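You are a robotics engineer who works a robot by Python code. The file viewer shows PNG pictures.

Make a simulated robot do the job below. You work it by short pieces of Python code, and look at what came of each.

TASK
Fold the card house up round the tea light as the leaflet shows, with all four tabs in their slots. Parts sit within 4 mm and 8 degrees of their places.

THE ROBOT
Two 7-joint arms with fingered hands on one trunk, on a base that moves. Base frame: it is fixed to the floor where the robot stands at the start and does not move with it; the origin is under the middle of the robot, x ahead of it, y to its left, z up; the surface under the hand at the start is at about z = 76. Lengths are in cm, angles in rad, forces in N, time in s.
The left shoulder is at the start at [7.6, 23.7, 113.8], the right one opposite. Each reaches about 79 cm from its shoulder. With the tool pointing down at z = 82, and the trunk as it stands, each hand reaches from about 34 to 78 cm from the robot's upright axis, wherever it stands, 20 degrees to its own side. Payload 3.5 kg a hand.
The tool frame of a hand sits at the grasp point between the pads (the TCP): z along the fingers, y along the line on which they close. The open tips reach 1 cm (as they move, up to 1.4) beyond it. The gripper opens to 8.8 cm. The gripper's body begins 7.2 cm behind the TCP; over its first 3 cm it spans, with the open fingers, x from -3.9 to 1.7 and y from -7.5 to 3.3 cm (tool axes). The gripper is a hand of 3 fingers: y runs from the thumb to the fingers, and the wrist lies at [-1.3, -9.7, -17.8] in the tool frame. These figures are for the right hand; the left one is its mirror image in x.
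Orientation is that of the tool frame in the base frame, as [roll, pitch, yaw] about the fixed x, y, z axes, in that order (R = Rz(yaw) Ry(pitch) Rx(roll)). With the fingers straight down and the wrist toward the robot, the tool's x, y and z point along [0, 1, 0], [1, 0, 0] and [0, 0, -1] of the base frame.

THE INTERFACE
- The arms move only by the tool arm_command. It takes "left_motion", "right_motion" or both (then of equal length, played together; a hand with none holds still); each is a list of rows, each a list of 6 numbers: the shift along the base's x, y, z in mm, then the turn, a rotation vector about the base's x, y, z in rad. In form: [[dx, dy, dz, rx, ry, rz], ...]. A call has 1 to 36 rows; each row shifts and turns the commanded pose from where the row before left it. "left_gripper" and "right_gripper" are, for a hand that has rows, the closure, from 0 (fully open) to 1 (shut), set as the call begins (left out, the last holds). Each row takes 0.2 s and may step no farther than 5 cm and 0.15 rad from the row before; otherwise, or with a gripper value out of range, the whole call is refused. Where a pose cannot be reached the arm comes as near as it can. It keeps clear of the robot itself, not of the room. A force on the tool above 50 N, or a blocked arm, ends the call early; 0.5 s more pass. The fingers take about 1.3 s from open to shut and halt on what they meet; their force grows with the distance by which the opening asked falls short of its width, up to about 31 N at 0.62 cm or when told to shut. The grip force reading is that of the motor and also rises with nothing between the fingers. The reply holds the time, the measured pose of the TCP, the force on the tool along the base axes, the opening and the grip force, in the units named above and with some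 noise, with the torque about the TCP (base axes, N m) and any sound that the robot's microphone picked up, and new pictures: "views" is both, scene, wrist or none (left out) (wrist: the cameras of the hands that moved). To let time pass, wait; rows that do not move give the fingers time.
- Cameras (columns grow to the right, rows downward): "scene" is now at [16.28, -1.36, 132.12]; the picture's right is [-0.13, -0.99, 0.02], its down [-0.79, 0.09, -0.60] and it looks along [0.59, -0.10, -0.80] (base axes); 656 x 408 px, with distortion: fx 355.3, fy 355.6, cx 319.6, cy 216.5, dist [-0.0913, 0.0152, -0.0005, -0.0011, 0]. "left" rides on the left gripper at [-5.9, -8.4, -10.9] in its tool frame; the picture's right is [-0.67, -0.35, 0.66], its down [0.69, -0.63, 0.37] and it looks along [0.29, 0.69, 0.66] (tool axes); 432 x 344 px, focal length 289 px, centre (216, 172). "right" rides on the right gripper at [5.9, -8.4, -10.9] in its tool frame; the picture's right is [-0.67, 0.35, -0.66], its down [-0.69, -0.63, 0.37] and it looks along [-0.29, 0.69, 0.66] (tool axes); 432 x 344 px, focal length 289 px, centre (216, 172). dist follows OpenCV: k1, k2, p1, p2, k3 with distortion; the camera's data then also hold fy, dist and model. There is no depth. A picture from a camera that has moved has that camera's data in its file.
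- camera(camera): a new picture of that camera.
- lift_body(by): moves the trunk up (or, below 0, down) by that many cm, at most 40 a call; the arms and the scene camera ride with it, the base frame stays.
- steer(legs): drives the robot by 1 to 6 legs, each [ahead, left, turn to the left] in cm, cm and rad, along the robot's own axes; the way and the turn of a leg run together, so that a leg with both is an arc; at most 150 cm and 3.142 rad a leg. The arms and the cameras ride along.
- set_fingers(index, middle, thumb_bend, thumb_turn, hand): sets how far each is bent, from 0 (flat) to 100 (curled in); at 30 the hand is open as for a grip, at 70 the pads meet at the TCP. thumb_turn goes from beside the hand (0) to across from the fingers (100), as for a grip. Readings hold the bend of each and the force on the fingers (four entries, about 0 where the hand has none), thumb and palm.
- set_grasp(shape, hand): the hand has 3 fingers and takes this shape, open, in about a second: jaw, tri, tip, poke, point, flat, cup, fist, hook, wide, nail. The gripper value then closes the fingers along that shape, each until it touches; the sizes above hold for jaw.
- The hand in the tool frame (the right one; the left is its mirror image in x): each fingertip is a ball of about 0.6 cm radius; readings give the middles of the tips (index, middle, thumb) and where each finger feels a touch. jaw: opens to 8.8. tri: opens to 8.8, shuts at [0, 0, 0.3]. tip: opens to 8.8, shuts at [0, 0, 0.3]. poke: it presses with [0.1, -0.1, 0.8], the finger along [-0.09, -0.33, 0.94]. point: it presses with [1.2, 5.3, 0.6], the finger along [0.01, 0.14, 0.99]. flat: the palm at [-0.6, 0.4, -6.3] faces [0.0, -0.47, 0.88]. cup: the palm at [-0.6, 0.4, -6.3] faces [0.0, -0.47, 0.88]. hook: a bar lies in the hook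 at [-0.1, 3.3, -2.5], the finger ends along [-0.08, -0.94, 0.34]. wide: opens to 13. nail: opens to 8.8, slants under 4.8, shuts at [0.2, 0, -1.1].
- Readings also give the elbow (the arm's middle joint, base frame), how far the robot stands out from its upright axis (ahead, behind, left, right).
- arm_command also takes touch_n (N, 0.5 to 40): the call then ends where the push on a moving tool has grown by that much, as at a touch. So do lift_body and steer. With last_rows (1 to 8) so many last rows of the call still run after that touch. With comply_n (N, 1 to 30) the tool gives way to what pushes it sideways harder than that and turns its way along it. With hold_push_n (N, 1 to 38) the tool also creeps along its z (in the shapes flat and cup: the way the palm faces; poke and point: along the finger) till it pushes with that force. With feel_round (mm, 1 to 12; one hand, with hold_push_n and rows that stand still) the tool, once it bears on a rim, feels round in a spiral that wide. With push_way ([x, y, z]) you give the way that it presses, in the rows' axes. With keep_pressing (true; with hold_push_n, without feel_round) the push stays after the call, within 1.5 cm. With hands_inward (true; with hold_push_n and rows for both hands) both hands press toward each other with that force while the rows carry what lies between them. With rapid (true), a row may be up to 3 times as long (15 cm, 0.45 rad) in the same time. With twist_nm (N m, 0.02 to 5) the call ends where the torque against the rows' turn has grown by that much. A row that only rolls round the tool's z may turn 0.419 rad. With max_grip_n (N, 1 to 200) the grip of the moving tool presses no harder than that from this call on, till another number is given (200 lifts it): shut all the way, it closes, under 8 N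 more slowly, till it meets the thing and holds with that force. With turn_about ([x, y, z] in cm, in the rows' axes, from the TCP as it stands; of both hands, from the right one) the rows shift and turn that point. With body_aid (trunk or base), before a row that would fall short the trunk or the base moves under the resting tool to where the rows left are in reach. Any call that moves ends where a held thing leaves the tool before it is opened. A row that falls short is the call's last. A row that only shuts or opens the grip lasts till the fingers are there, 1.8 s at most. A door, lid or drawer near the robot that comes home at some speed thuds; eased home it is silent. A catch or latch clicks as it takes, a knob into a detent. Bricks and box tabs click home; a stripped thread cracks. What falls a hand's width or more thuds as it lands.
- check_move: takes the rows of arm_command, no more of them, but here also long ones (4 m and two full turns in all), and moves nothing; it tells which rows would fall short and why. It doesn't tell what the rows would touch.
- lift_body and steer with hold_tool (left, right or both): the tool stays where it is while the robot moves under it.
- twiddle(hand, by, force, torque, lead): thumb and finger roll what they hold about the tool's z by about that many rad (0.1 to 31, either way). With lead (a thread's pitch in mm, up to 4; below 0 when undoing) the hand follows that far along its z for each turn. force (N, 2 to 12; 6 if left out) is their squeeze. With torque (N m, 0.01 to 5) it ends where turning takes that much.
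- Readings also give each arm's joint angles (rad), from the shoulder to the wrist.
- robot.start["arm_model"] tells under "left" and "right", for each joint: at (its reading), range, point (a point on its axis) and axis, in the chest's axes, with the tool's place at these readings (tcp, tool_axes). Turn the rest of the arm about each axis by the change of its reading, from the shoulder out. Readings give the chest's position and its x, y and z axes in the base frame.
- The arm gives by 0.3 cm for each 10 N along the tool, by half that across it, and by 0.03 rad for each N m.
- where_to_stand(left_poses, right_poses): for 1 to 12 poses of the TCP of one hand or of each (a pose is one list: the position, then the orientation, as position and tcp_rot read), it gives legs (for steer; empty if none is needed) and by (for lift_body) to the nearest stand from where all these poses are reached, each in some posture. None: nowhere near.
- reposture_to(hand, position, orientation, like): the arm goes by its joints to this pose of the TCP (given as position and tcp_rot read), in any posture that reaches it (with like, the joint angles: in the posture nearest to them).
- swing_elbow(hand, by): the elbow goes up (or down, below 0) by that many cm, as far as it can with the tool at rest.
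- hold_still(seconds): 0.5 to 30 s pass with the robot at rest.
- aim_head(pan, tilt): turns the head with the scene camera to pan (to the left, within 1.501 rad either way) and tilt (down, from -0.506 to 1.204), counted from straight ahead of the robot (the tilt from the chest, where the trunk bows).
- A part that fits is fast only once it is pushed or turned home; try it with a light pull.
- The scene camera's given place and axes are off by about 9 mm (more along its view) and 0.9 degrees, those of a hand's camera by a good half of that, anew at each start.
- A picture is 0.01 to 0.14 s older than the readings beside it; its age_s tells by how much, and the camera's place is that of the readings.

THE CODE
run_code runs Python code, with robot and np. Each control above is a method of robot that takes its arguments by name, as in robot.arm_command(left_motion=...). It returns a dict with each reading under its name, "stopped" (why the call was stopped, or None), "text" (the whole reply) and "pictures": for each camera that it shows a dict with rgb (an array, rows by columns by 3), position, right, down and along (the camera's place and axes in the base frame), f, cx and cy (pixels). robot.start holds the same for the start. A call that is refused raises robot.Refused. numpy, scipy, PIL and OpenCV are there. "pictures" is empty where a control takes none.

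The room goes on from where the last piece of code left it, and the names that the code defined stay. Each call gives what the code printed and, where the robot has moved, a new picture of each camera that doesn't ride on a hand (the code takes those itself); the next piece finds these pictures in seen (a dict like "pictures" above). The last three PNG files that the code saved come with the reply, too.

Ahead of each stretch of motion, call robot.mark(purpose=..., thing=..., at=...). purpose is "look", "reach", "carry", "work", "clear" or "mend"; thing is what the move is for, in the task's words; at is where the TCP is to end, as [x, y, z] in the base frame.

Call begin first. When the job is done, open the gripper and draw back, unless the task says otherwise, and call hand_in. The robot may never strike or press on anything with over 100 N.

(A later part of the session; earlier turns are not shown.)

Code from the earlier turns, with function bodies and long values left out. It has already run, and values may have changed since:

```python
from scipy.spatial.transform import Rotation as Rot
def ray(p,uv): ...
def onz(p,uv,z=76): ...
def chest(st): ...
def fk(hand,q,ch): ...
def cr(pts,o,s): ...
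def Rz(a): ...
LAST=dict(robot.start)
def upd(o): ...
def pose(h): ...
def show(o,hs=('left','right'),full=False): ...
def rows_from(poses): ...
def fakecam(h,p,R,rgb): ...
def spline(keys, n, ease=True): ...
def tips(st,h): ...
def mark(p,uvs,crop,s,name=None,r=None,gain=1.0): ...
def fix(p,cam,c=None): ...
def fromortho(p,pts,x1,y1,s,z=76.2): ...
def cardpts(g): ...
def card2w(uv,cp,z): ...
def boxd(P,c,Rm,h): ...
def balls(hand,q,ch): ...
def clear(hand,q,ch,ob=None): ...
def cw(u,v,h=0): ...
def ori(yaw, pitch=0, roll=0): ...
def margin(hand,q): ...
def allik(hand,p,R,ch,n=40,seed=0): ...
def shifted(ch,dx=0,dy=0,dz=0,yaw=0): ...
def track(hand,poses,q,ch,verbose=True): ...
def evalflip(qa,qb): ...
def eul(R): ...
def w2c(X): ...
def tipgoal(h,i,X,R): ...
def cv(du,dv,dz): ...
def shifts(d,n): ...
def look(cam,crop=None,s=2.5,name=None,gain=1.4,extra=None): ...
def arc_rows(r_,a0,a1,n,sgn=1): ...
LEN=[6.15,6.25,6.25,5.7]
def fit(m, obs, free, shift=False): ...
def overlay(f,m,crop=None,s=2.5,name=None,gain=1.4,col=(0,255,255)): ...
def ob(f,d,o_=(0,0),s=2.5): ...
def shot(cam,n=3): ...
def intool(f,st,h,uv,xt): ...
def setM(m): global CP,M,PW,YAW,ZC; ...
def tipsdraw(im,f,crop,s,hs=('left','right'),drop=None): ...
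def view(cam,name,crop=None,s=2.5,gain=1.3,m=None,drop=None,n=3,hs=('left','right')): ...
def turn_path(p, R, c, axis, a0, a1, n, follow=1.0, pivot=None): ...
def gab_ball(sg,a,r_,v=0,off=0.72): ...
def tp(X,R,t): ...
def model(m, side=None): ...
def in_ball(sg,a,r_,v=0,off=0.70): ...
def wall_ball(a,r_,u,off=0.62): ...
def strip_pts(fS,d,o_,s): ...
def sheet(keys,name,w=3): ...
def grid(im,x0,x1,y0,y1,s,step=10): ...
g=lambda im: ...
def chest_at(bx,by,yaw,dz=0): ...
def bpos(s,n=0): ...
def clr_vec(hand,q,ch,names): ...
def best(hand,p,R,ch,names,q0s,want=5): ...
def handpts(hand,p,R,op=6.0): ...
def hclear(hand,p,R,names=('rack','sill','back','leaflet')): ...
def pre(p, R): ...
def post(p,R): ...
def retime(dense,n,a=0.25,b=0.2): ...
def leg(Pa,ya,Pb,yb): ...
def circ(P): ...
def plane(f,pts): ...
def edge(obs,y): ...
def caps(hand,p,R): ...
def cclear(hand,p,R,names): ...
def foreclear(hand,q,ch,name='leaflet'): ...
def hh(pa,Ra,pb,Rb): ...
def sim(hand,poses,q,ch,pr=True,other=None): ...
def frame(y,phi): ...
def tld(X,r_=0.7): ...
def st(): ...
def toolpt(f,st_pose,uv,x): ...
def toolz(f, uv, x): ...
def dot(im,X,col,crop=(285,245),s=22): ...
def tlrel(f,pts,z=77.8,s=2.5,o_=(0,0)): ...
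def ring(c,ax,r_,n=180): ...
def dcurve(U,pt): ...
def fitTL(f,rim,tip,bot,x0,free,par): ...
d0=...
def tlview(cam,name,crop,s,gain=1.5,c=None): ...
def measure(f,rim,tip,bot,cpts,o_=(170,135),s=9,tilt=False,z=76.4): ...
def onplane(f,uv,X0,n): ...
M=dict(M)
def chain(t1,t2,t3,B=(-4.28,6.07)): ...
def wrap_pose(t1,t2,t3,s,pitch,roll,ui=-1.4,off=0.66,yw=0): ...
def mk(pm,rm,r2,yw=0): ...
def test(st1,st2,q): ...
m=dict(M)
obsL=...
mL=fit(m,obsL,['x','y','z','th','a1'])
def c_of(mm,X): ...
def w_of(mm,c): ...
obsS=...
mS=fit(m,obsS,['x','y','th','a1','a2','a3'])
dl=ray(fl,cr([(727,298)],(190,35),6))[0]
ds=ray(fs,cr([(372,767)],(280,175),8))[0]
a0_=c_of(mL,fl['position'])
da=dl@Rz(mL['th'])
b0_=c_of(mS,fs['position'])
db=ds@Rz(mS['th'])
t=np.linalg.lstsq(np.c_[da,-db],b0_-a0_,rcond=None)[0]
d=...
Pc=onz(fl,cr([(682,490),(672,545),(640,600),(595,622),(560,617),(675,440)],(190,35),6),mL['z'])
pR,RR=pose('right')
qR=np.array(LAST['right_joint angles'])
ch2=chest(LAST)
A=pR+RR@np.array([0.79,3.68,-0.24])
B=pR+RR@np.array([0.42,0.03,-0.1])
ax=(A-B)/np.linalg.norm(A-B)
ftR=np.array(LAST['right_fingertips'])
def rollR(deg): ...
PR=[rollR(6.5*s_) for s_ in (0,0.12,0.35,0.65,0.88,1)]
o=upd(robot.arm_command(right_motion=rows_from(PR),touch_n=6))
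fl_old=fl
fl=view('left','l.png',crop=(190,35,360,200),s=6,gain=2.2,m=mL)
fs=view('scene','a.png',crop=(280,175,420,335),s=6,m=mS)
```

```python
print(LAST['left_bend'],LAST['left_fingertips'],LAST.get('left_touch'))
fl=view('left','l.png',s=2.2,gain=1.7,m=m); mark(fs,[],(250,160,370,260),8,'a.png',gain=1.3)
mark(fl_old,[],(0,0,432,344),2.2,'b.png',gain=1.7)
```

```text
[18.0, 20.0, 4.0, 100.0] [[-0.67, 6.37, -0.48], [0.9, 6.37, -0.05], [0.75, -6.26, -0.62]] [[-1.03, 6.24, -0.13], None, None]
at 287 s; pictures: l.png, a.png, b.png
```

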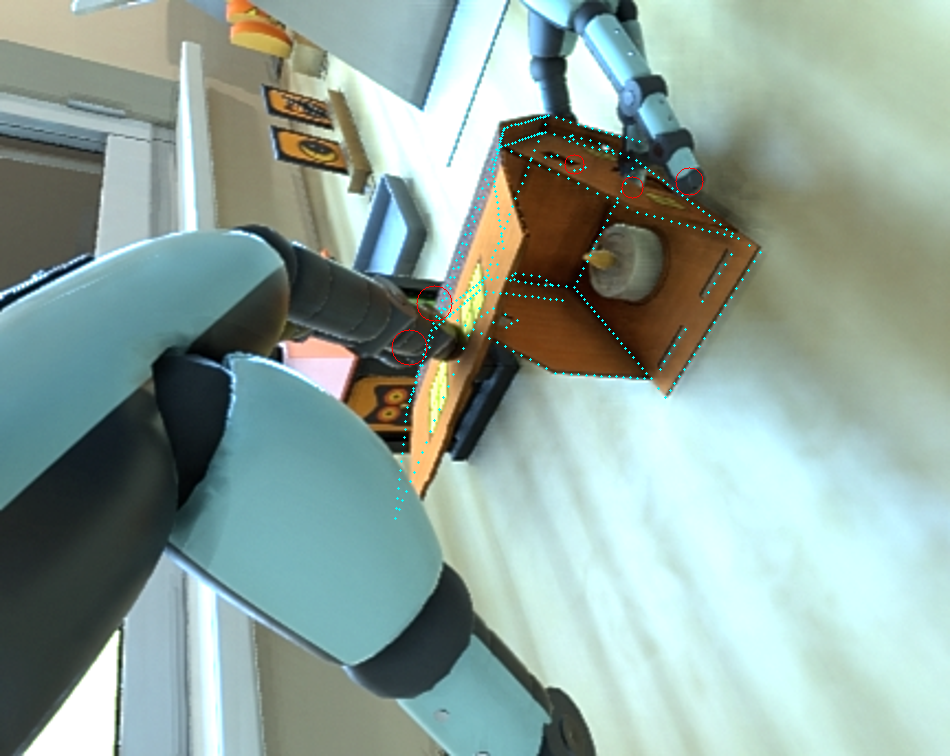

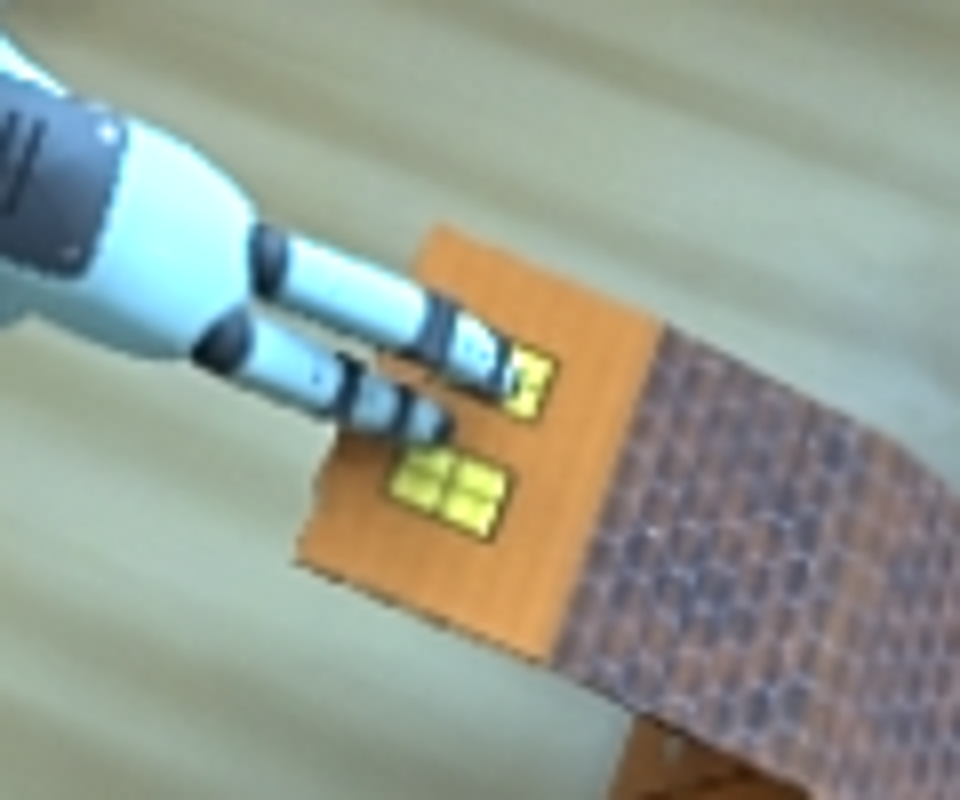

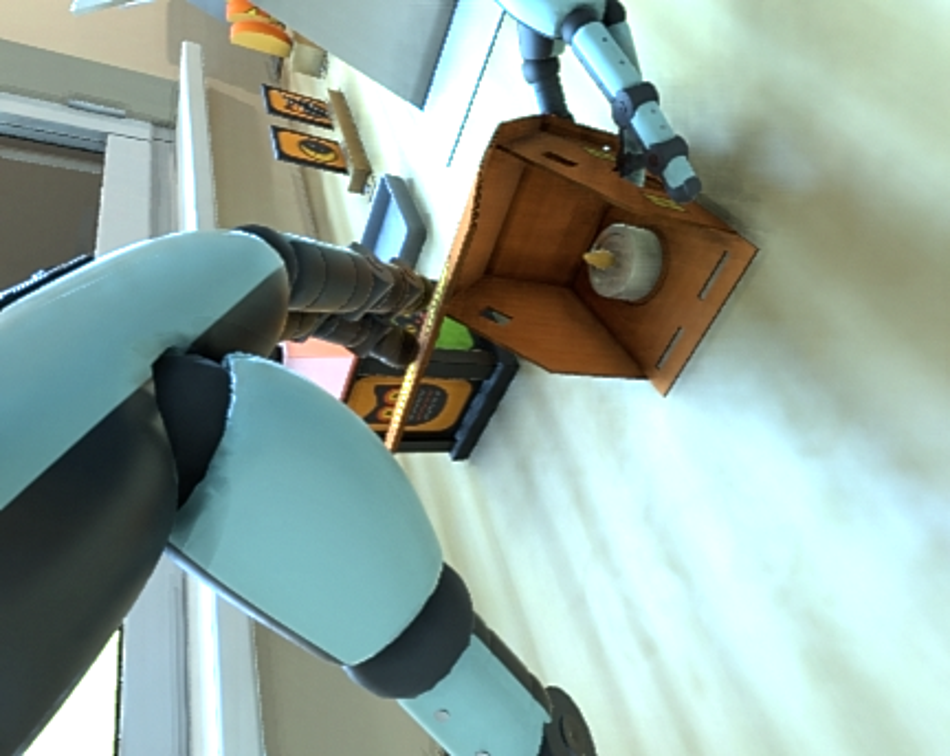

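```python
o=upd(robot.hold_still(seconds=0.5)); show(o)
print(LAST['left_bend'],LAST['left_fingertips'],o.get('left_touch')); print(w2c(tips(LAST,'left')).round(2))
fl=view('left','l.png',s=2.2,gain=1.7,m=m); fs=view('scene','a.png',crop=(250,160,400,300),s=6,m=mS)
```

```text
t 287.2 stopped None
left pos [42.3, 20.12, 91.2] rot [-3.137, -0.442, 0.024] F [-0.5, 0.3, 0.5] open 11.3 grip 0.1 ff [0.2, 0.0, 0.0, 0.1, 0.0, 0.1] elbow [9.61, 33.85, 96.45] q [0.286, 0.501, 0.002, 1.929, 1.669, -1.82, -0.778]
right pos [40.84, 0.42, 79.61] rot [-2.871, 1.18, -2.681] F [0.0, -0.5, -0.4] open 2.87 grip 3.2 ff [2.7, 0.0, 0.0, 0.0, 2.8, 0.0] elbow [26.07, -36.93, 102.62] q [0.846, 0.524, -1.651, 1.686, -0.532, -0.826, 0.616]
[18.0, 20.0, 4.0, 100.0] [[-0.77, 6.28, -0.58], [0.9, 6.37, -0.05], [0.75, -6.26, -0.62]] None
[[-1.74  8.66 15.15]
 [-0.    8.57 15.38]
 [-0.4  21.2  15.89]]
at 287 s; pictures: scene, l.png, a.png
```

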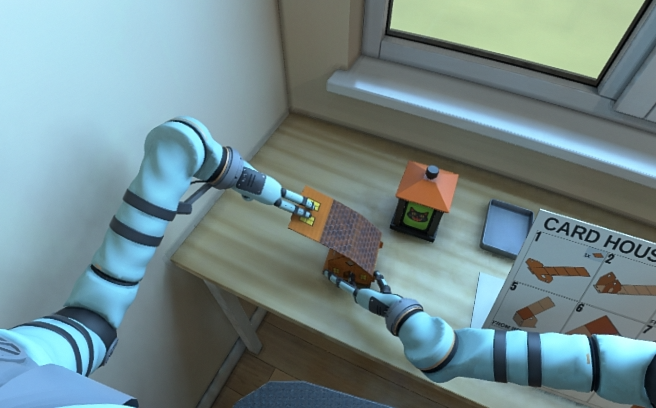

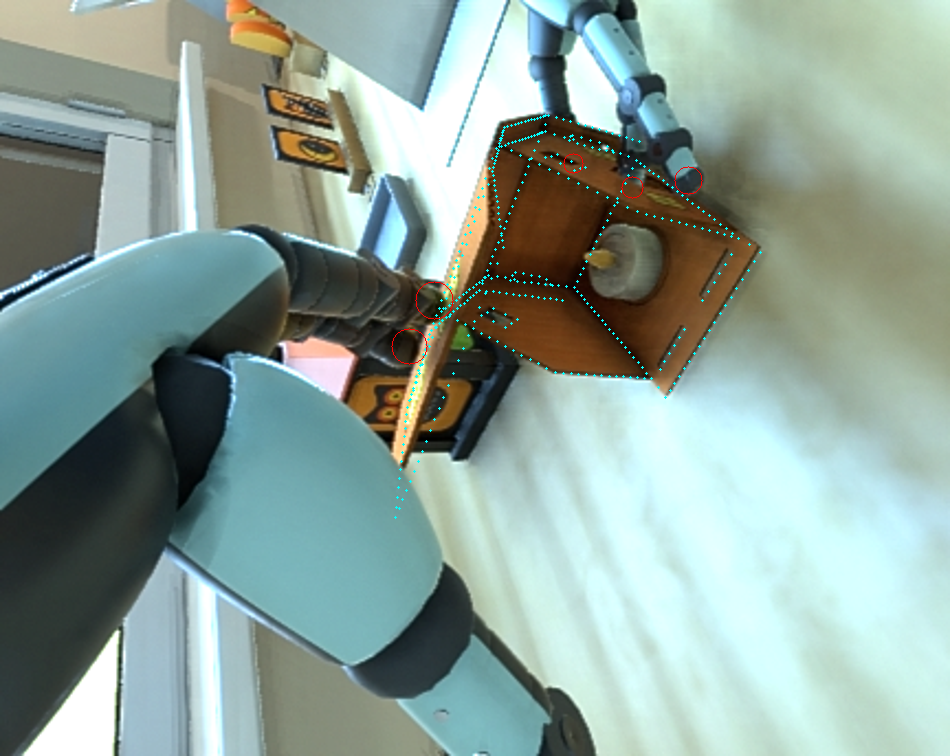

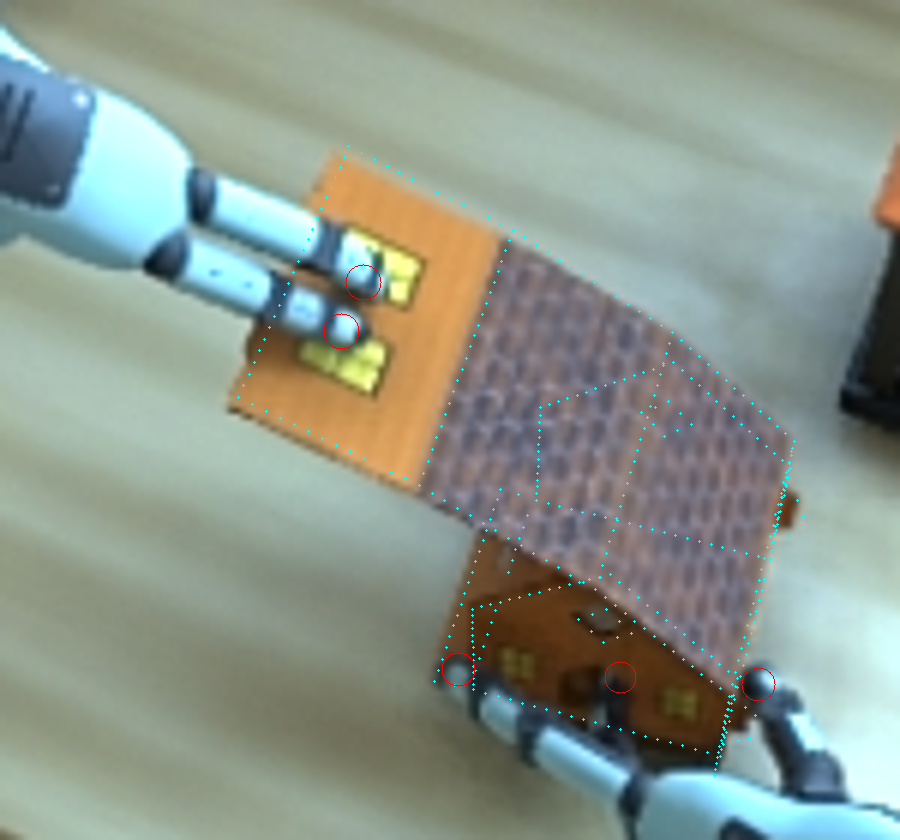

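```python
ft=np.array([[-0.6,6.1,-0.26],[0.9,6.37,-0.05],[0.75,-6.26,-0.62]])
pL,RL=pose('left'); q0=np.array(LAST['left_joint angles']); ch2=chest(LAST)
def st2(l):
    a2=18+72*l; a3=7+7*min(1,l*4)
    s_=np.interp(l,[0,0.3,0.5,1],[3.3,2.85,2.85,3.3]); roll=np.interp(l,[0,0.45,1],[25,11,9])
    return wrap_pose(45,45+a2,45+a2+a3,s_,2*l,roll,ui=-1.4)
keys=[(pL,RL)]+[st2(l) for l in np.linspace(0.1,1,10)]
p2=retime(spline(keys,400,ease=False),14,0.2,0.35); rows2=rows_from(p2)
for (p,R) in p2: print(w2c(p+ft@R.T).round(1).tolist())
q,r=sim('left',p2,q0,ch2,pr=False); print(r,fk('left',q,ch2)[2][3].round(0))
assert r[3]>3.5
robot.mark(purpose='work',thing='second roof half',at=[float(x) for x in p2[-1][0].round(1)])
o=upd(robot.arm_command(left_motion=rows2)); show(o)
print(LAST['left_fingertips'],LAST['left_bend'],LAST['right_bend'],o.get('left_touch')); print(w2c(tips(LAST,'left')).round(2))
m=dict(M); m.update(a0=90.5,a1=44.5,a2=89,a3=12)
fl=view('left','l.png',s=2.2,gain=1.5,m=m); fs=view('scene','a.png',crop=(250,170,410,320),s=6,m=m); fr=view('right','r.png',s=2,gain=1.5,m=m)
```

```text
[[-1.4, 8.8, 14.9], [-0.0, 8.6, 15.4], [-0.4, 21.2, 15.9]]
[[-1.4, 8.9, 14.7], [0.0, 8.6, 15.1], [-0.4, 21.2, 15.6]]
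[[-1.4, 9.0, 14.1], [0.1, 8.7, 14.5], [-0.3, 21.3, 15.0]]
[[-1.4, 9.1, 13.3], [0.1, 8.8, 13.6], [-0.2, 21.5, 14.1]]
[[-1.4, 9.3, 12.4], [0.1, 9.0, 12.7], [-0.2, 21.6, 13.1]]
[[-1.4, 9.3, 11.6], [0.1, 9.1, 11.8], [-0.2, 21.7, 12.2]]
[[-1.4, 9.4, 10.7], [0.1, 9.1, 10.9], [-0.1, 21.8, 11.3]]
[[-1.4, 9.4, 9.8], [0.1, 9.1, 9.9], [-0.1, 21.8, 10.3]]
[[-1.4, 9.3, 8.8], [0.1, 9.1, 8.9], [-0.1, 21.7, 9.2]]
[[-1.4, 9.2, 7.6], [0.1, 8.9, 7.6], [-0.1, 21.5, 7.9]]
[[-1.4, 8.8, 6.3], [0.1, 8.5, 6.4], [-0.1, 21.2, 6.6]]
[[-1.4, 8.3, 5.3], [0.1, 8.0, 5.3], [-0.1, 20.6, 5.5]]
[[-1.4, 7.8, 4.5], [0.1, 7.5, 4.5], [-0.1, 20.2, 4.6]]
[[-1.4, 7.4, 3.9], [0.1, 7.1, 3.9], [-0.1, 19.7, 4.1]]
[[-1.4, 7.1, 3.6], [0.1, 6.8, 3.6], [-0.1, 19.5, 3.7]]
(np.float64(0.0), np.float64(0.58), np.float64(43.5), np.float64(4.8)) [12. 30. 95.]
t 290.6 stopped None
left pos [42.45, 18.32, 79.38] rot [3.102, -0.154, 0.023] F [0.5, 0.4, 0.3] open 10.76 grip 0.2 ff [0.0, 0.6, 0.0, 0.1, 0.0, 0.0] elbow [12.12, 30.07, 95.47] q [0.36, 0.384, -0.089, 1.475, 1.634, -1.799, -0.923]
right pos [40.83, 0.41, 79.6] rot [-2.871, 1.18, -2.681] F [-0.5, -0.9, -0.3] open 2.87 grip 3.1 ff [2.3, 0.1, 0.0, 0.1, 3.1, 0.0] elbow [26.17, -36.66, 102.22] q [0.845, 0.524, -1.651, 1.686, -0.532, -0.826, 0.616]
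  | left joints allow a turn about the tool's z of: [3.316, -1.396]
[[-0.57, 5.8, -0.22], [0.94, 6.13, 0.1], [0.84, -6.43, -0.67]] [22.0, 22.0, 3.0, 100.0] [39.0, 0.0, 74.0, 98.0] [None, [0.61, 6.48, 0.61], None]
[[-1.34  7.36  3.52]
 [ 0.2   7.01  3.45]
 [ 0.08 19.59  3.7 ]]
at 291 s; pictures: scene, l.png, a.png, r.png
```

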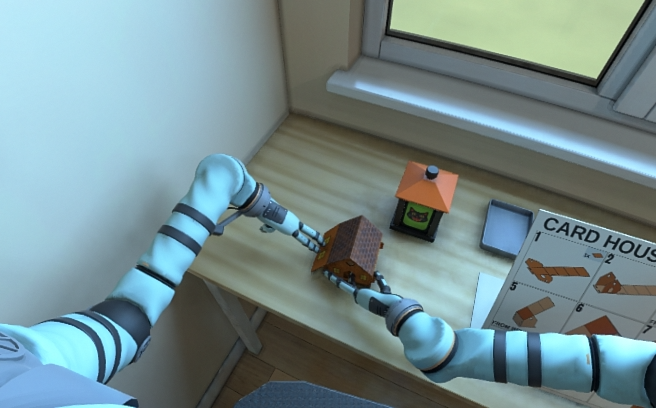

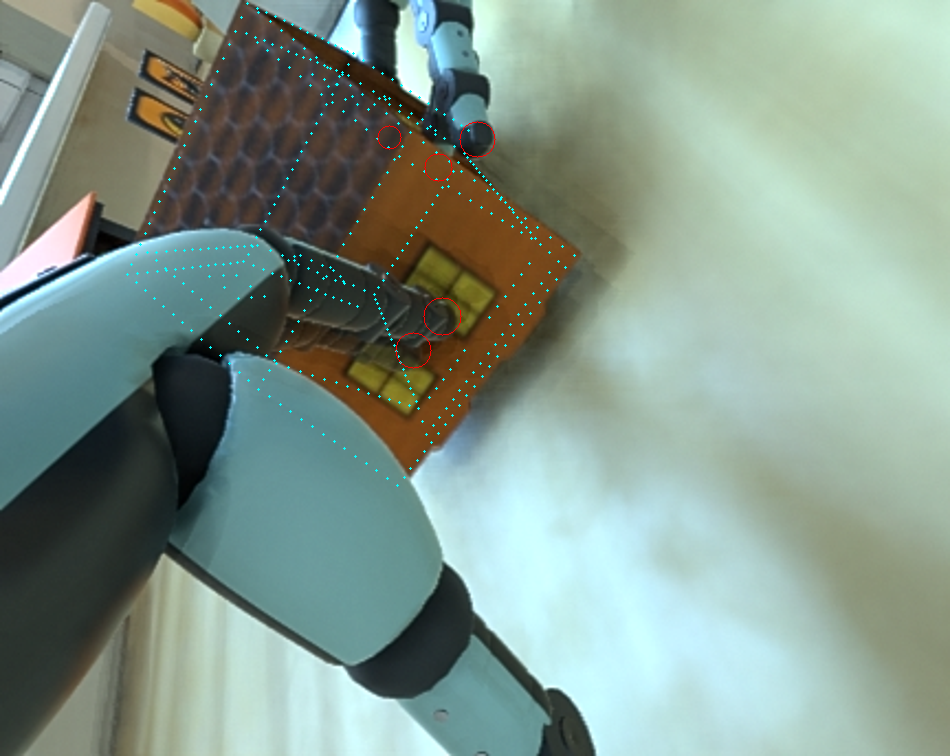

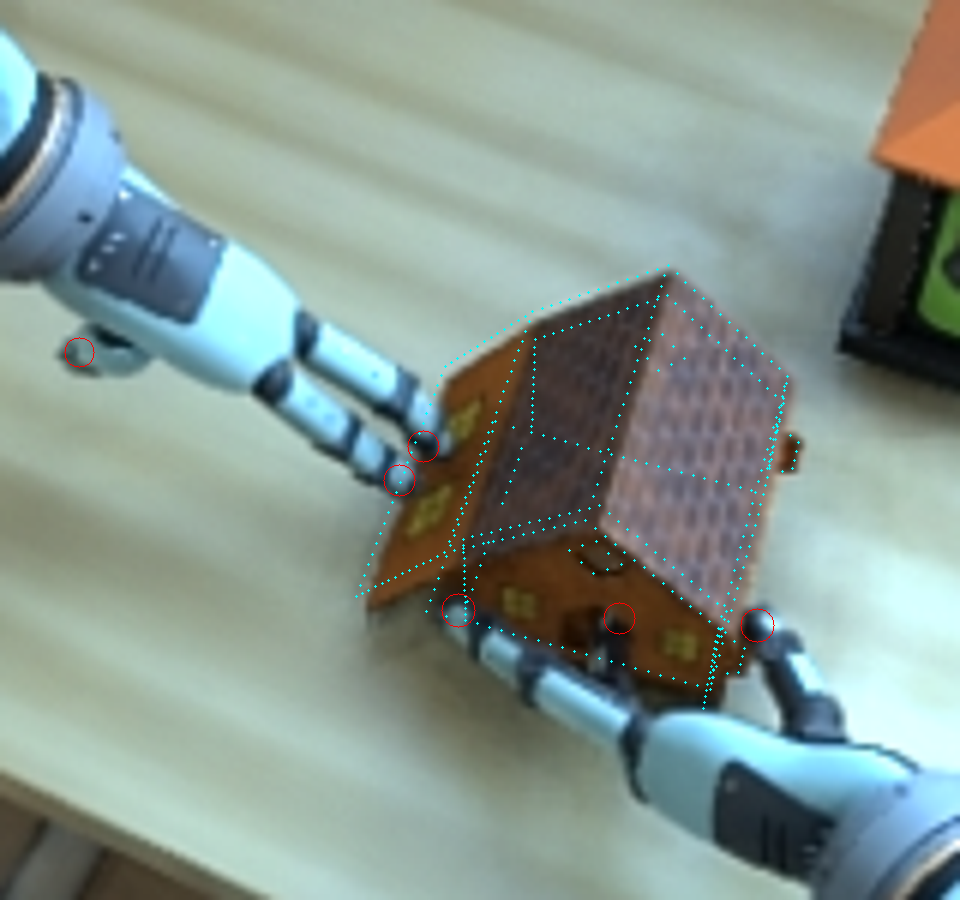

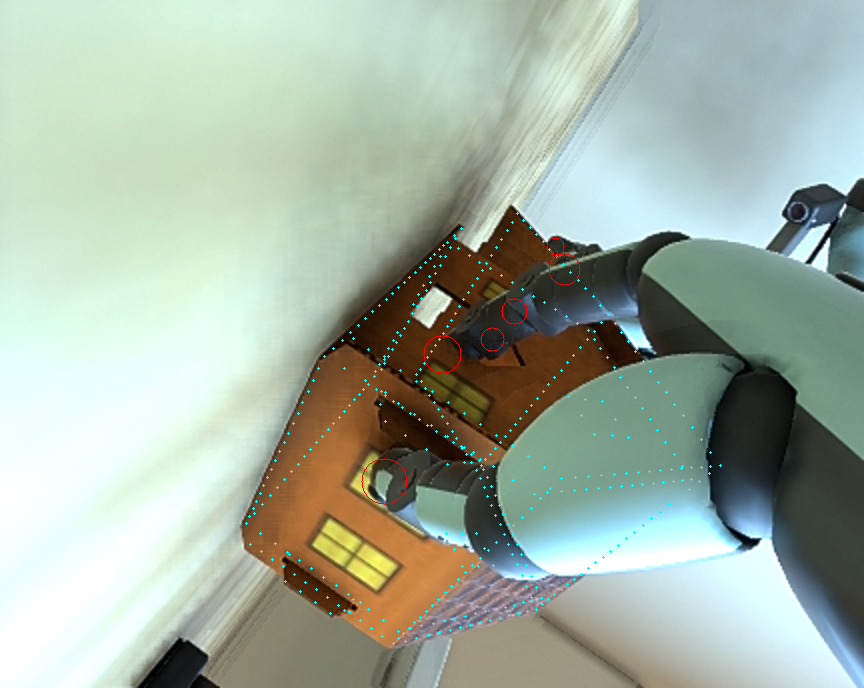

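```python
mark(fl,[],(95,0,295,235),4.2,'l.png',gain=2.0)
mark(fs,[],(300,205,395,295),10,'a.png',gain=1.7)
mark(fr,[],(195,90,305,200),9,'r.png',gain=2.0)
```

```text
at 291 s; pictures: l.png, a.png, r.png
```

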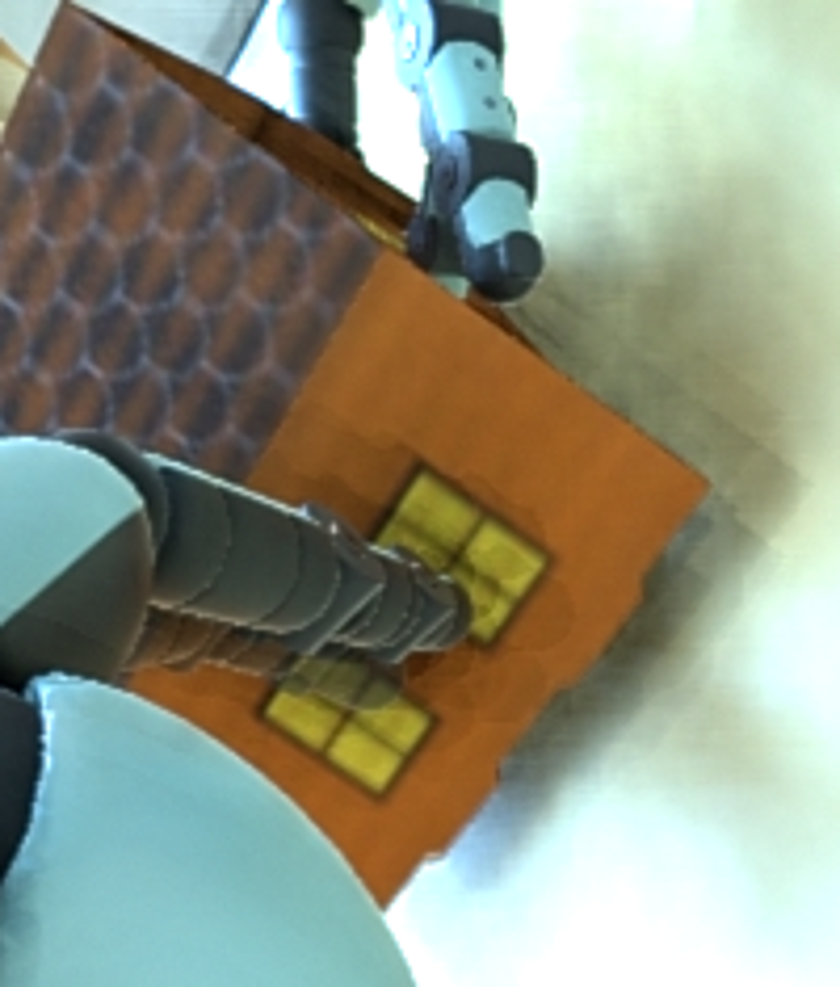

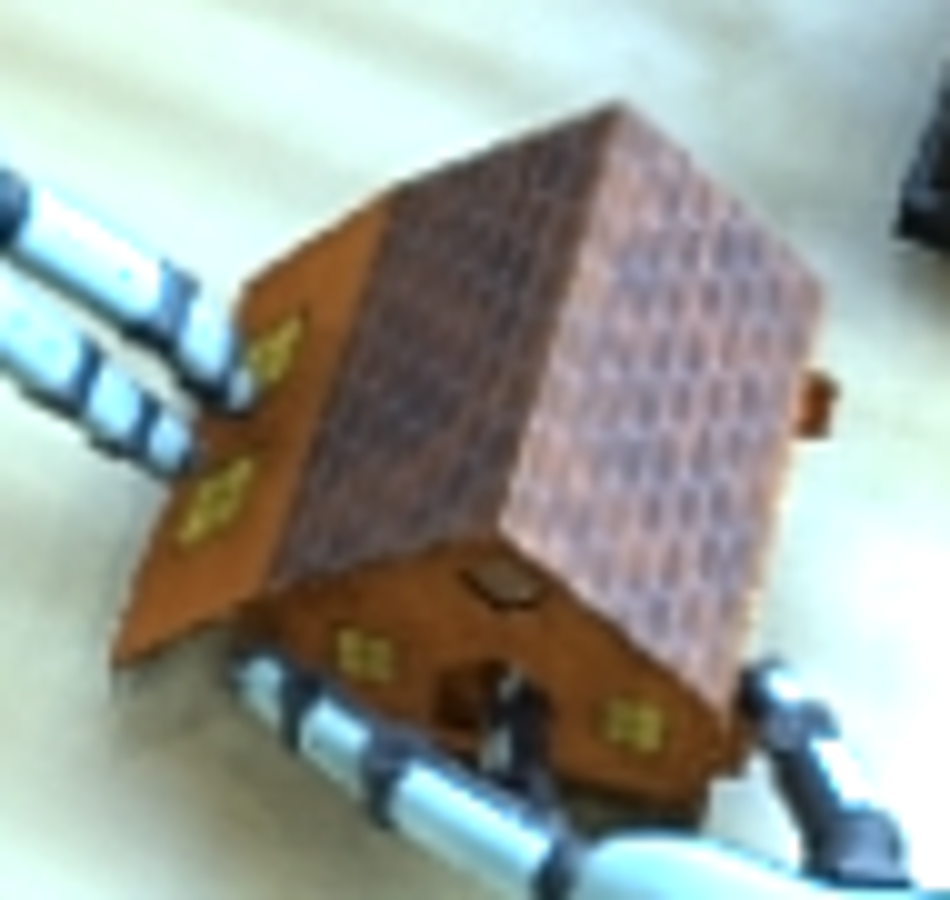

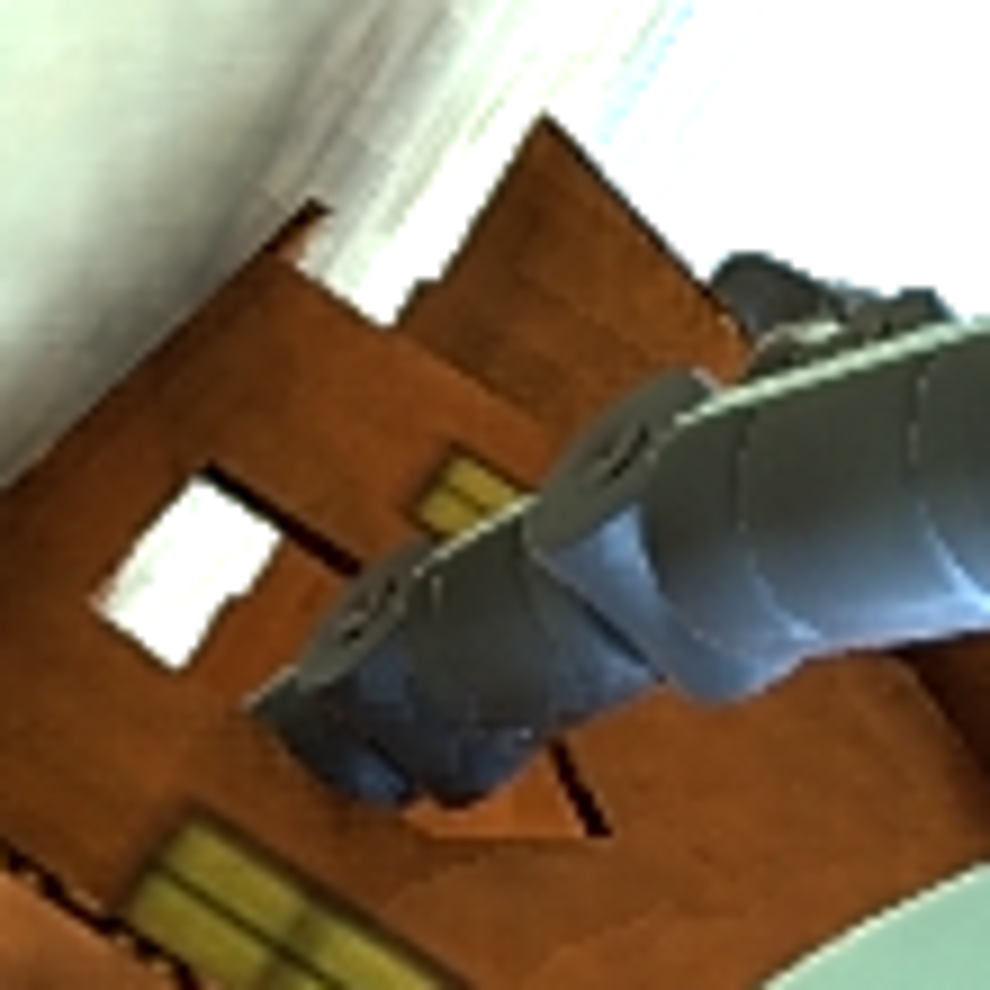

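```python
LEN[:]=[6.15,6.2,6.2,5.8]
mo=dict(m); mo['side']={'n':-1,0:-1,1:-1,2:-1,3:-1}
obsL=ob(fl,{'c2n':(68,2),'c3n':(386,248),'en':(711,485)},(95,0),4.2)
obsS=ob(fs,{'c2f':(622,98),'c2n':(500,528),'c3f':(392,187),'c3n':(268,592),'ef':(243,282),'en':(110,665),'c1f':(825,287),'c1n':(722,722)},(300,205),10)
obsR=ob(fr,{'en':(545,112),'fln':(328,208)},(195,90),9)
m1=fit(mo,obsS,['x','y','th','a1','a2','a3'])
m2=fit(m1,obsL,['x','y','a3'])
m3=fit(mo,obsS+obsL+obsR,['x','y','th','a1','a2','a3'])
for mm in (m2,m3): print([c_of(mm,x).round(2) for x in tips(LAST,'left')],c_of(mm,tips(LAST,'right')[1]).round(2))
```

```text
{'x': 43.24, 'y': 4.98, 'th': 2.73, 'a1': 43.87, 'a2': 92.06, 'a3': 9.33} res [ 0.4  0.4  0.2  0.4  0.5 -0.1 -0.6  0.2  0.1 -0.1 -0.3  0.5 -0.1 -0.1 -0.1 -1.1]
{'x': 43.48, 'y': 5.45, 'a3': 7.76} res [-0.9 -0.1  0.4 -0.  -0.  -0. ]
{'x': 43.43, 'y': 5.07, 'th': 2.17, 'a1': 45.34, 'a2': 91.53, 'a3': 8.83} res [-0.2 -0.2 -0.9 -0.6  0.4 -0.6 -1.1 -0.6  0.4 -0.6 -0.5 -0.4 -0.1 -0.8 -0.6 -2.   1.1 -0.7  1.8 -0.4 -0.2 -1.4 -0.2  1.7 -1.   0.7]
[array([-1.19,  7.13,  3.52]), array([0.34, 6.75, 3.45]), array([ 0.5 , 19.33,  3.7 ])] [-5.53  3.81  3.92]
[array([-1.2 ,  7.5 ,  3.52]), array([0.34, 7.14, 3.45]), array([ 0.38, 19.72,  3.7 ])] [-5.5   4.14  3.92]
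at 291 s; pictures: none, as the robot has not moved
```

```python
pL,RL=pose('left'); tm=np.array(LAST['left_fingertips'])[1]; X0=pL+RL@tm
def step(dv,dh,dp): return tp(X0+cv(0,dv,dh),Rot.from_rotvec(cv(-1,0,0)*np.radians(dp)).as_matrix()@RL,tm)
print(w2c(step(0,0,3)[0]+step(0,0,3)[1]@np.array(LAST['left_fingertips'])[2]).round(2))
p3=[step(*a) for a in ((0,0,0),(-0.15,-0.07,0.3),(-0.42,-0.18,0.9),(-0.72,-0.26,1.5),(-1.02,-0.29,2.1),(-1.3,-0.28,2.7),(-1.5,-0.25,3))]
robot.mark(purpose='work',thing='last wall and its two tabs',at=[float(x) for x in p3[-1][0].round(1)])
o=upd(robot.arm_command(left_motion=rows_from(p3))); show(o)
print(LAST['left_fingertips'],LAST['left_bend'],LAST['right_bend'],o.get('left_touch')); print(w2c(tips(LAST,'left')).round(2))
def three(g=1):
    global fl,fs,fr
    fl=shot('left'); fs=shot('scene'); fr=shot('right')
    mark(fl,[],(110,0,310,235),4.2,'l.png',gain=2.0*g); mark(fs,[],(300,205,395,295),10,'a.png',gain=1.7*g); mark(fr,[],(195,90,305,200),9,'r.png',gain=2.0*g)
three()
```

```text
[[ 0.08 19.59  3.04]]
t 293.0 stopped None
left pos [42.36, 16.75, 78.95] rot [3.045, -0.156, 0.037] F [-0.4, 0.4, 0.6] open 10.93 grip 0.7 ff [1.0, 0.1, 0.0, 0.0, 0.0, 0.0] elbow [11.66, 29.35, 95.2] q [0.351, 0.353, -0.082, 1.452, 1.642, -1.765, -0.962]
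right pos [40.85, 0.39, 79.61] rot [-2.871, 1.182, -2.684] F [-0.5, -0.7, -0.5] open 2.88 grip 2.6 ff [2.3, 0.1, 0.0, 0.0, 3.6, 0.1] elbow [26.17, -36.66, 102.22] q [0.845, 0.524, -1.651, 1.686, -0.532, -0.827, 0.616]
  | left joints allow a turn about the tool's z of: [3.316, -1.396]
[[-0.56, 5.85, -0.22], [0.82, 5.89, 0.17], [0.84, -6.43, -0.67]] [21.0, 24.0, 2.0, 100.0] [40.0, 0.0, 73.0, 98.0] [[-0.93, 6.71, 0.08], None, None]
[[-1.43  5.76  3.42]
 [-0.01  5.7   3.25]
 [-0.09 18.05  2.91]]
at 293 s; pictures: scene, l.png, a.png, r.png
```

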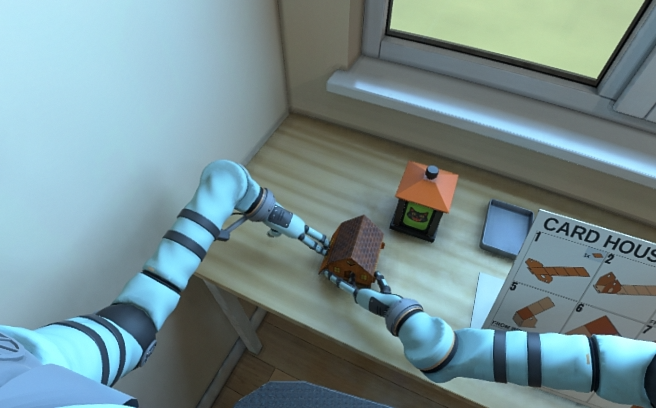

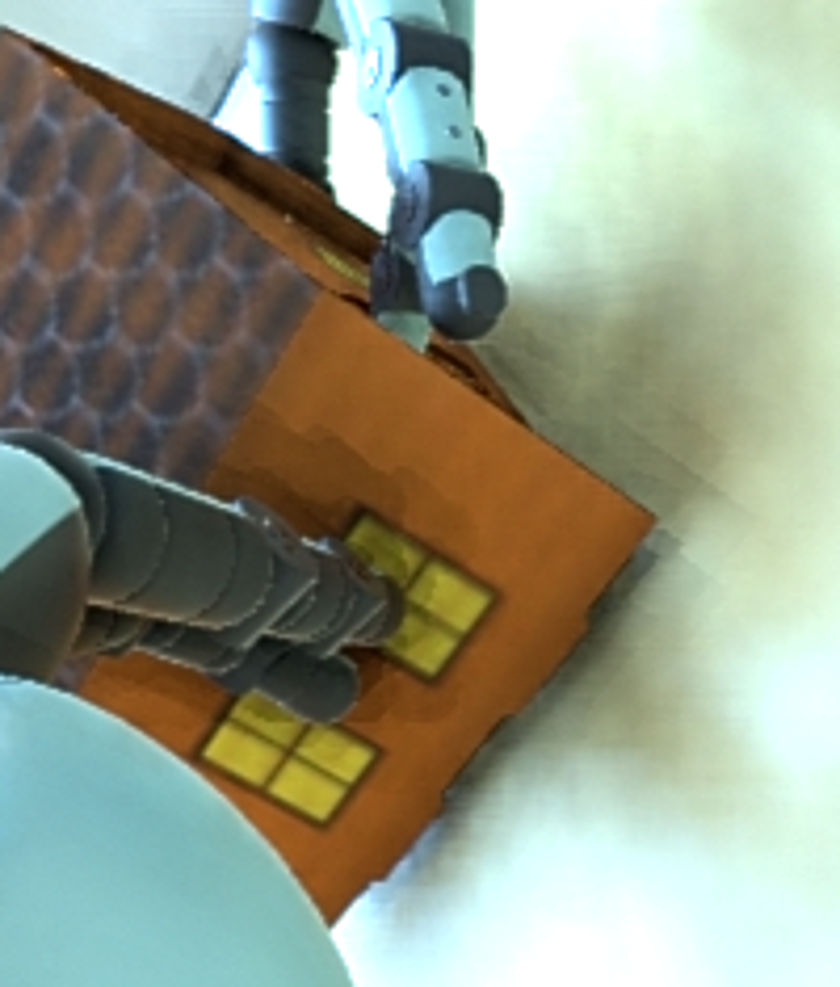

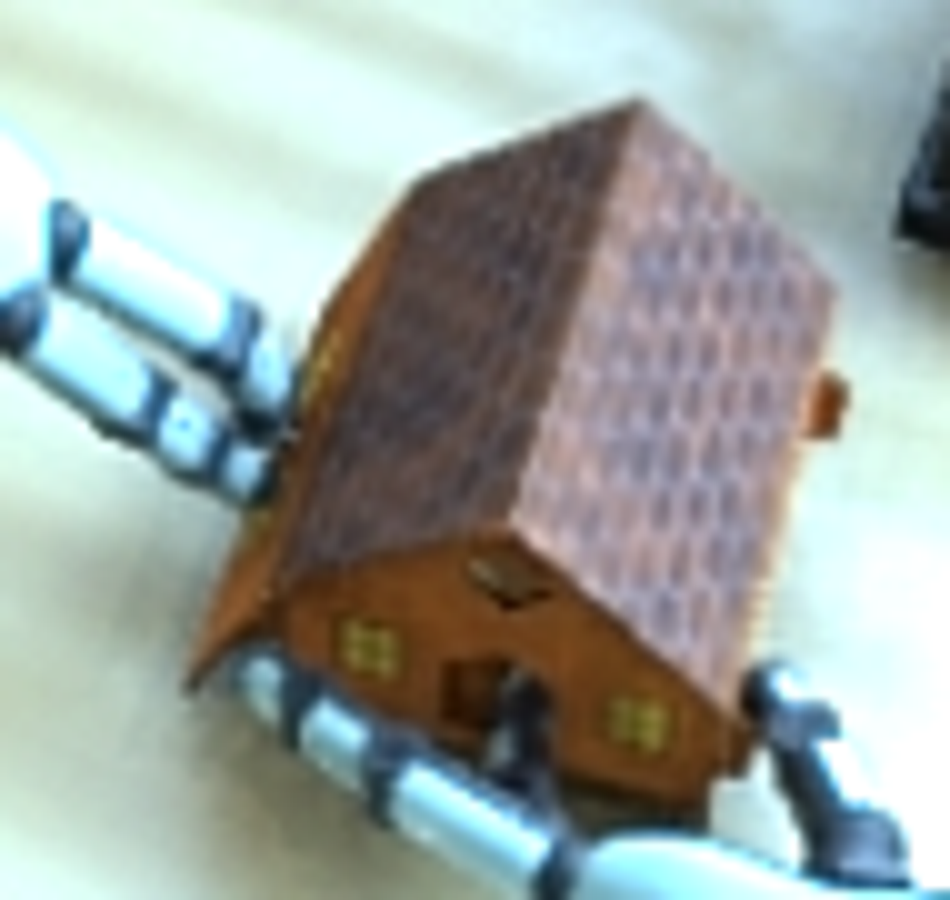

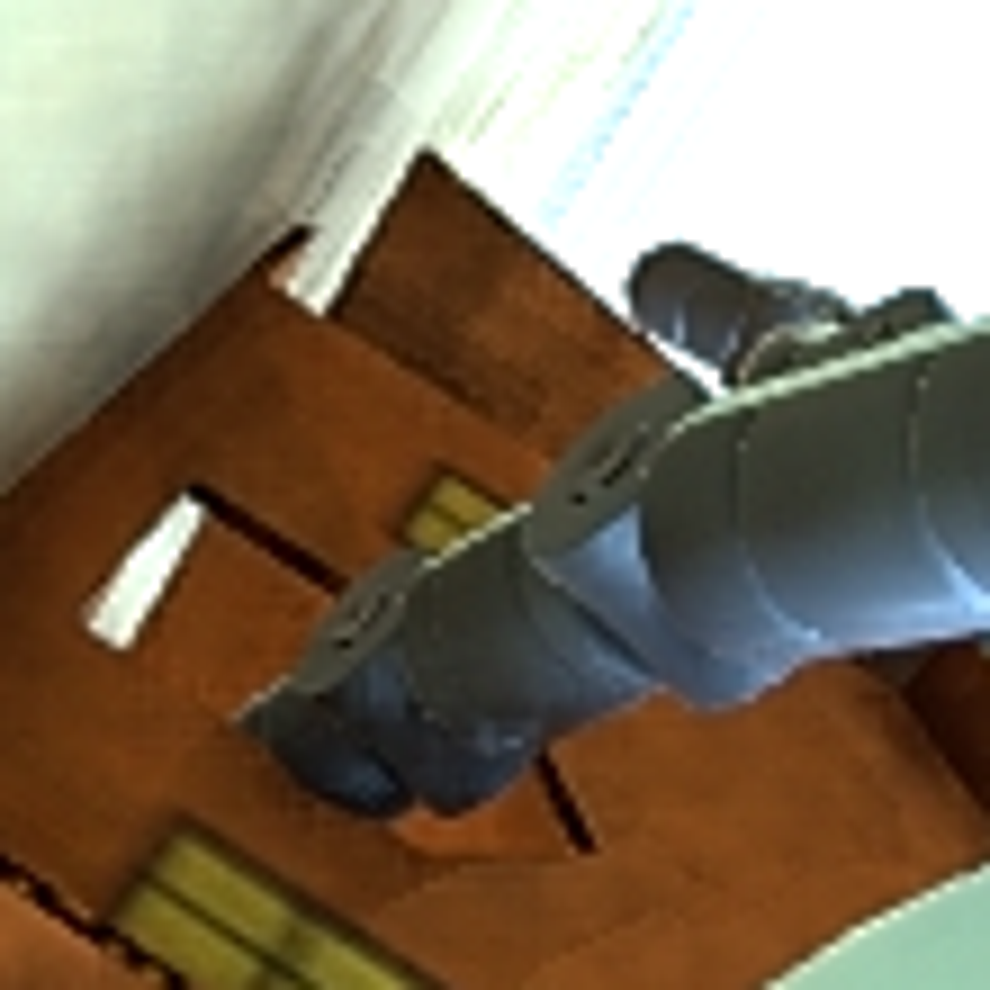

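```python
obsS=ob(fs,{'c2f':(640,95),'c2n':(512,525),'c3f':(415,183),'c3n':(278,590),'en':(187,690),'c1f':(838,290),'c1n':(728,722)},(300,205),10)
obsL=ob(fl,{'c3n':(322,288),'en':(657,518)},(110,0),4.2)
obsR=ob(fr,{'en':(425,148),'fln':(312,233)},(195,90),9)
m1b=fit(m1,obsS,['x','y','th','a1','a2','a3'])
m3b=fit(m3,obsS+obsL+obsR,['x','y','th','a1','a2','a3'])
for mm in (m1,m1b,m3,m3b):
    P_=model(mm); print(round(mm['a0']-90+mm['a1']+mm['a2']+mm['a3'],1),c_of(mm,P_['en']).round(2),c_of(mm,P_['c3n']).round(2))
fr_=view('right','r.png',crop=(100,90,340,340),s=4,gain=2,m=m3b)
fl_=view('left','l.png',s=2.3,gain=1.7,m=m3b)
```

```text
{'x': 43.35, 'y': 4.79, 'th': 1.67, 'a1': 42.99, 'a2': 93.45, 'a3': 23.77} res [ 0.5  0.5  0.   0.3  0.3  0.  -0.3 -0.1 -0.3  0.6 -0.1 -0.2 -0.2 -1. ]
{'x': 43.52, 'y': 4.85, 'th': 0.5, 'a1': 43.5, 'a2': 92.61, 'a3': 24.79} res [ 0.8 -0.1 -0.7 -0.7  0.6 -1.  -0.9 -1.6 -0.5 -0.8  0.3 -0.4 -0.8 -1.7  2.9 -1.   0.9 -1.3  0.5  2.6 -1.1  0.8]
145.8 [-4.85  7.69  1.26] [-4.85  4.42  6.07]
160.7 [-4.85  6.24  0.59] [-4.85  4.31  6.09]
146.2 [-4.85  7.69  1.05] [-4.85  4.46  5.88]
161.4 [-4.85  6.25  0.55] [-4.85  4.38  6.08]
at 293 s; pictures: r.png, l.png
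```

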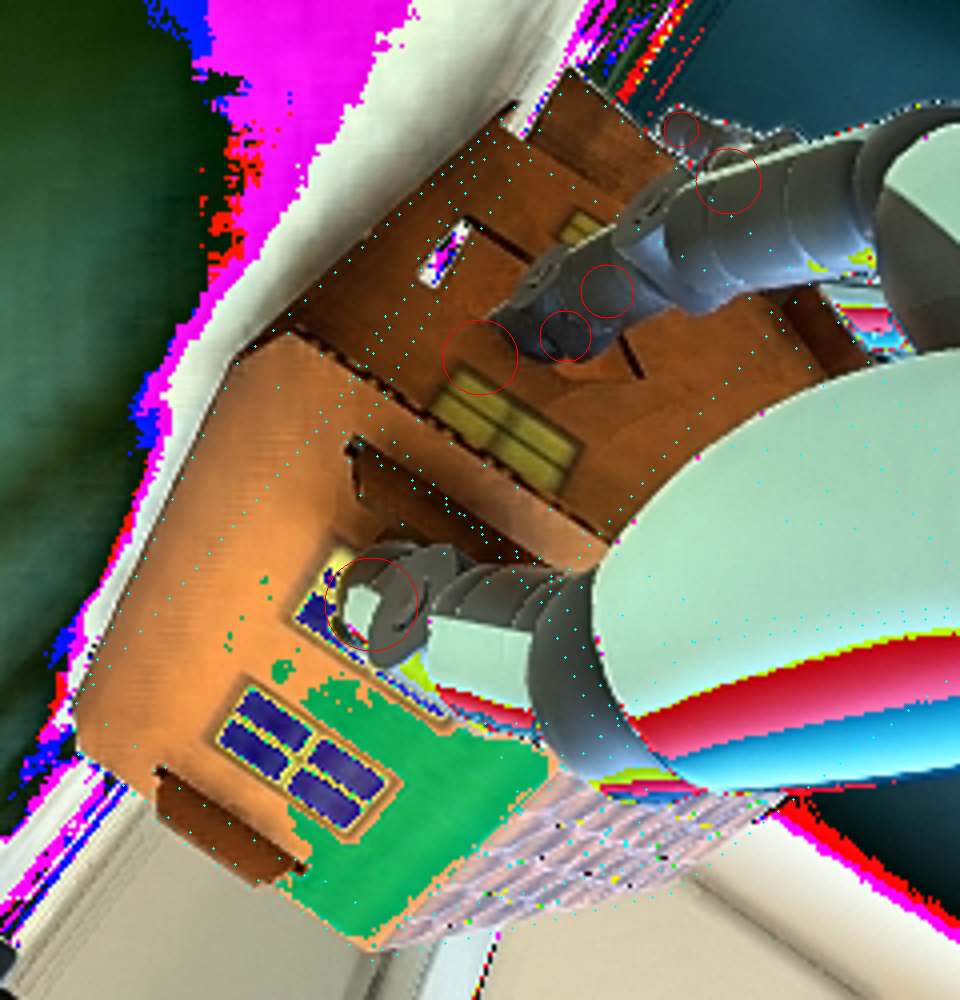

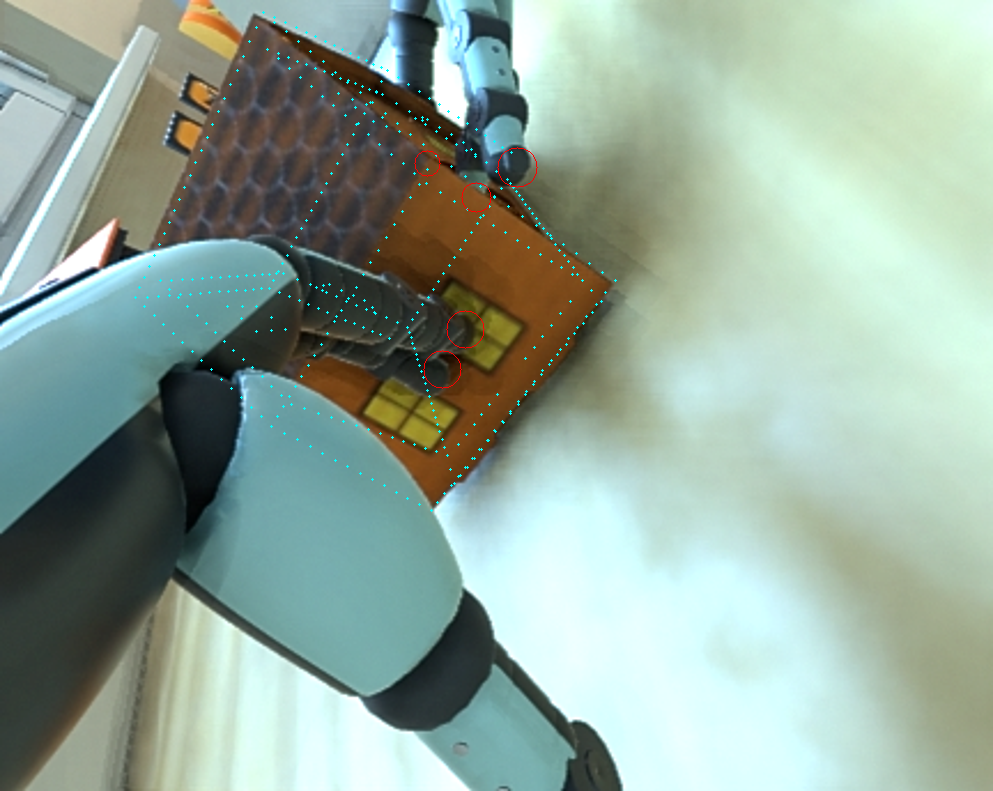

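```python
pL,RL=pose('left'); tm=np.array(LAST['left_fingertips'])[:2].mean(0); X0=pL+RL@tm
p4=[step(*a) for a in ((0,0,0),(-0.14,-0.03,0.7),(-0.38,-0.08,1.8),(-0.62,-0.11,3),(-0.82,-0.12,4))]
robot.mark(purpose='work',thing='last wall and its two tabs',at=[float(x) for x in p4[-1][0].round(1)])
o=upd(robot.arm_command(left_motion=rows_from(p4))); show(o)
print(LAST['left_fingertips'],LAST['left_bend'],LAST['right_bend'],o.get('left_touch')); print(w2c(tips(LAST,'left')).round(2))
three()
```

```text
t 294.7 stopped stopped in row 4 (right hand): the held thing left the tool; the commanded pose is now the measured one
left pos [42.62, 16.09, 78.6] rot [2.976, -0.152, 0.054] F [0.8, 4.3, -0.3] open 10.97 grip 1.8 ff [0.0, 3.7, 0.0, 0.1, 0.0, 0.0] elbow [11.95, 28.79, 94.72] q [0.354, 0.337, -0.059, 1.4, 1.689, -1.747, -1.014]
right pos [40.67, 0.22, 79.56] rot [-2.863, 1.178, -2.676] F [-0.8, -4.3, 0.8] open 3.13 grip 3.3 ff [0.8, 0.0, 0.1, 0.0, 5.0, 0.0] elbow [26.11, -37.38, 102.34] q [0.841, 0.531, -1.653, 1.691, -0.536, -0.829, 0.616]
  | left joints allow a turn about the tool's z of: [3.316, -1.396]
  | stopped in row 4 (right hand): the held thing left the tool; the commanded pose is now the measured one
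[[-0.57, 5.98, -0.32], [1.1, 7.16, -0.32], [0.84, -6.43, -0.67]] [21.0, 15.0, 2.0, 100.0] [42.0, 0.0, 69.0, 97.0] [None, [0.77, 7.62, 0.15], None]
[[-1.17  5.04  3.58]
 [ 0.48  3.93  4.03]
 [ 0.12 17.38  2.11]]
at 295 s; pictures: scene, l.png, a.png, r.png
```

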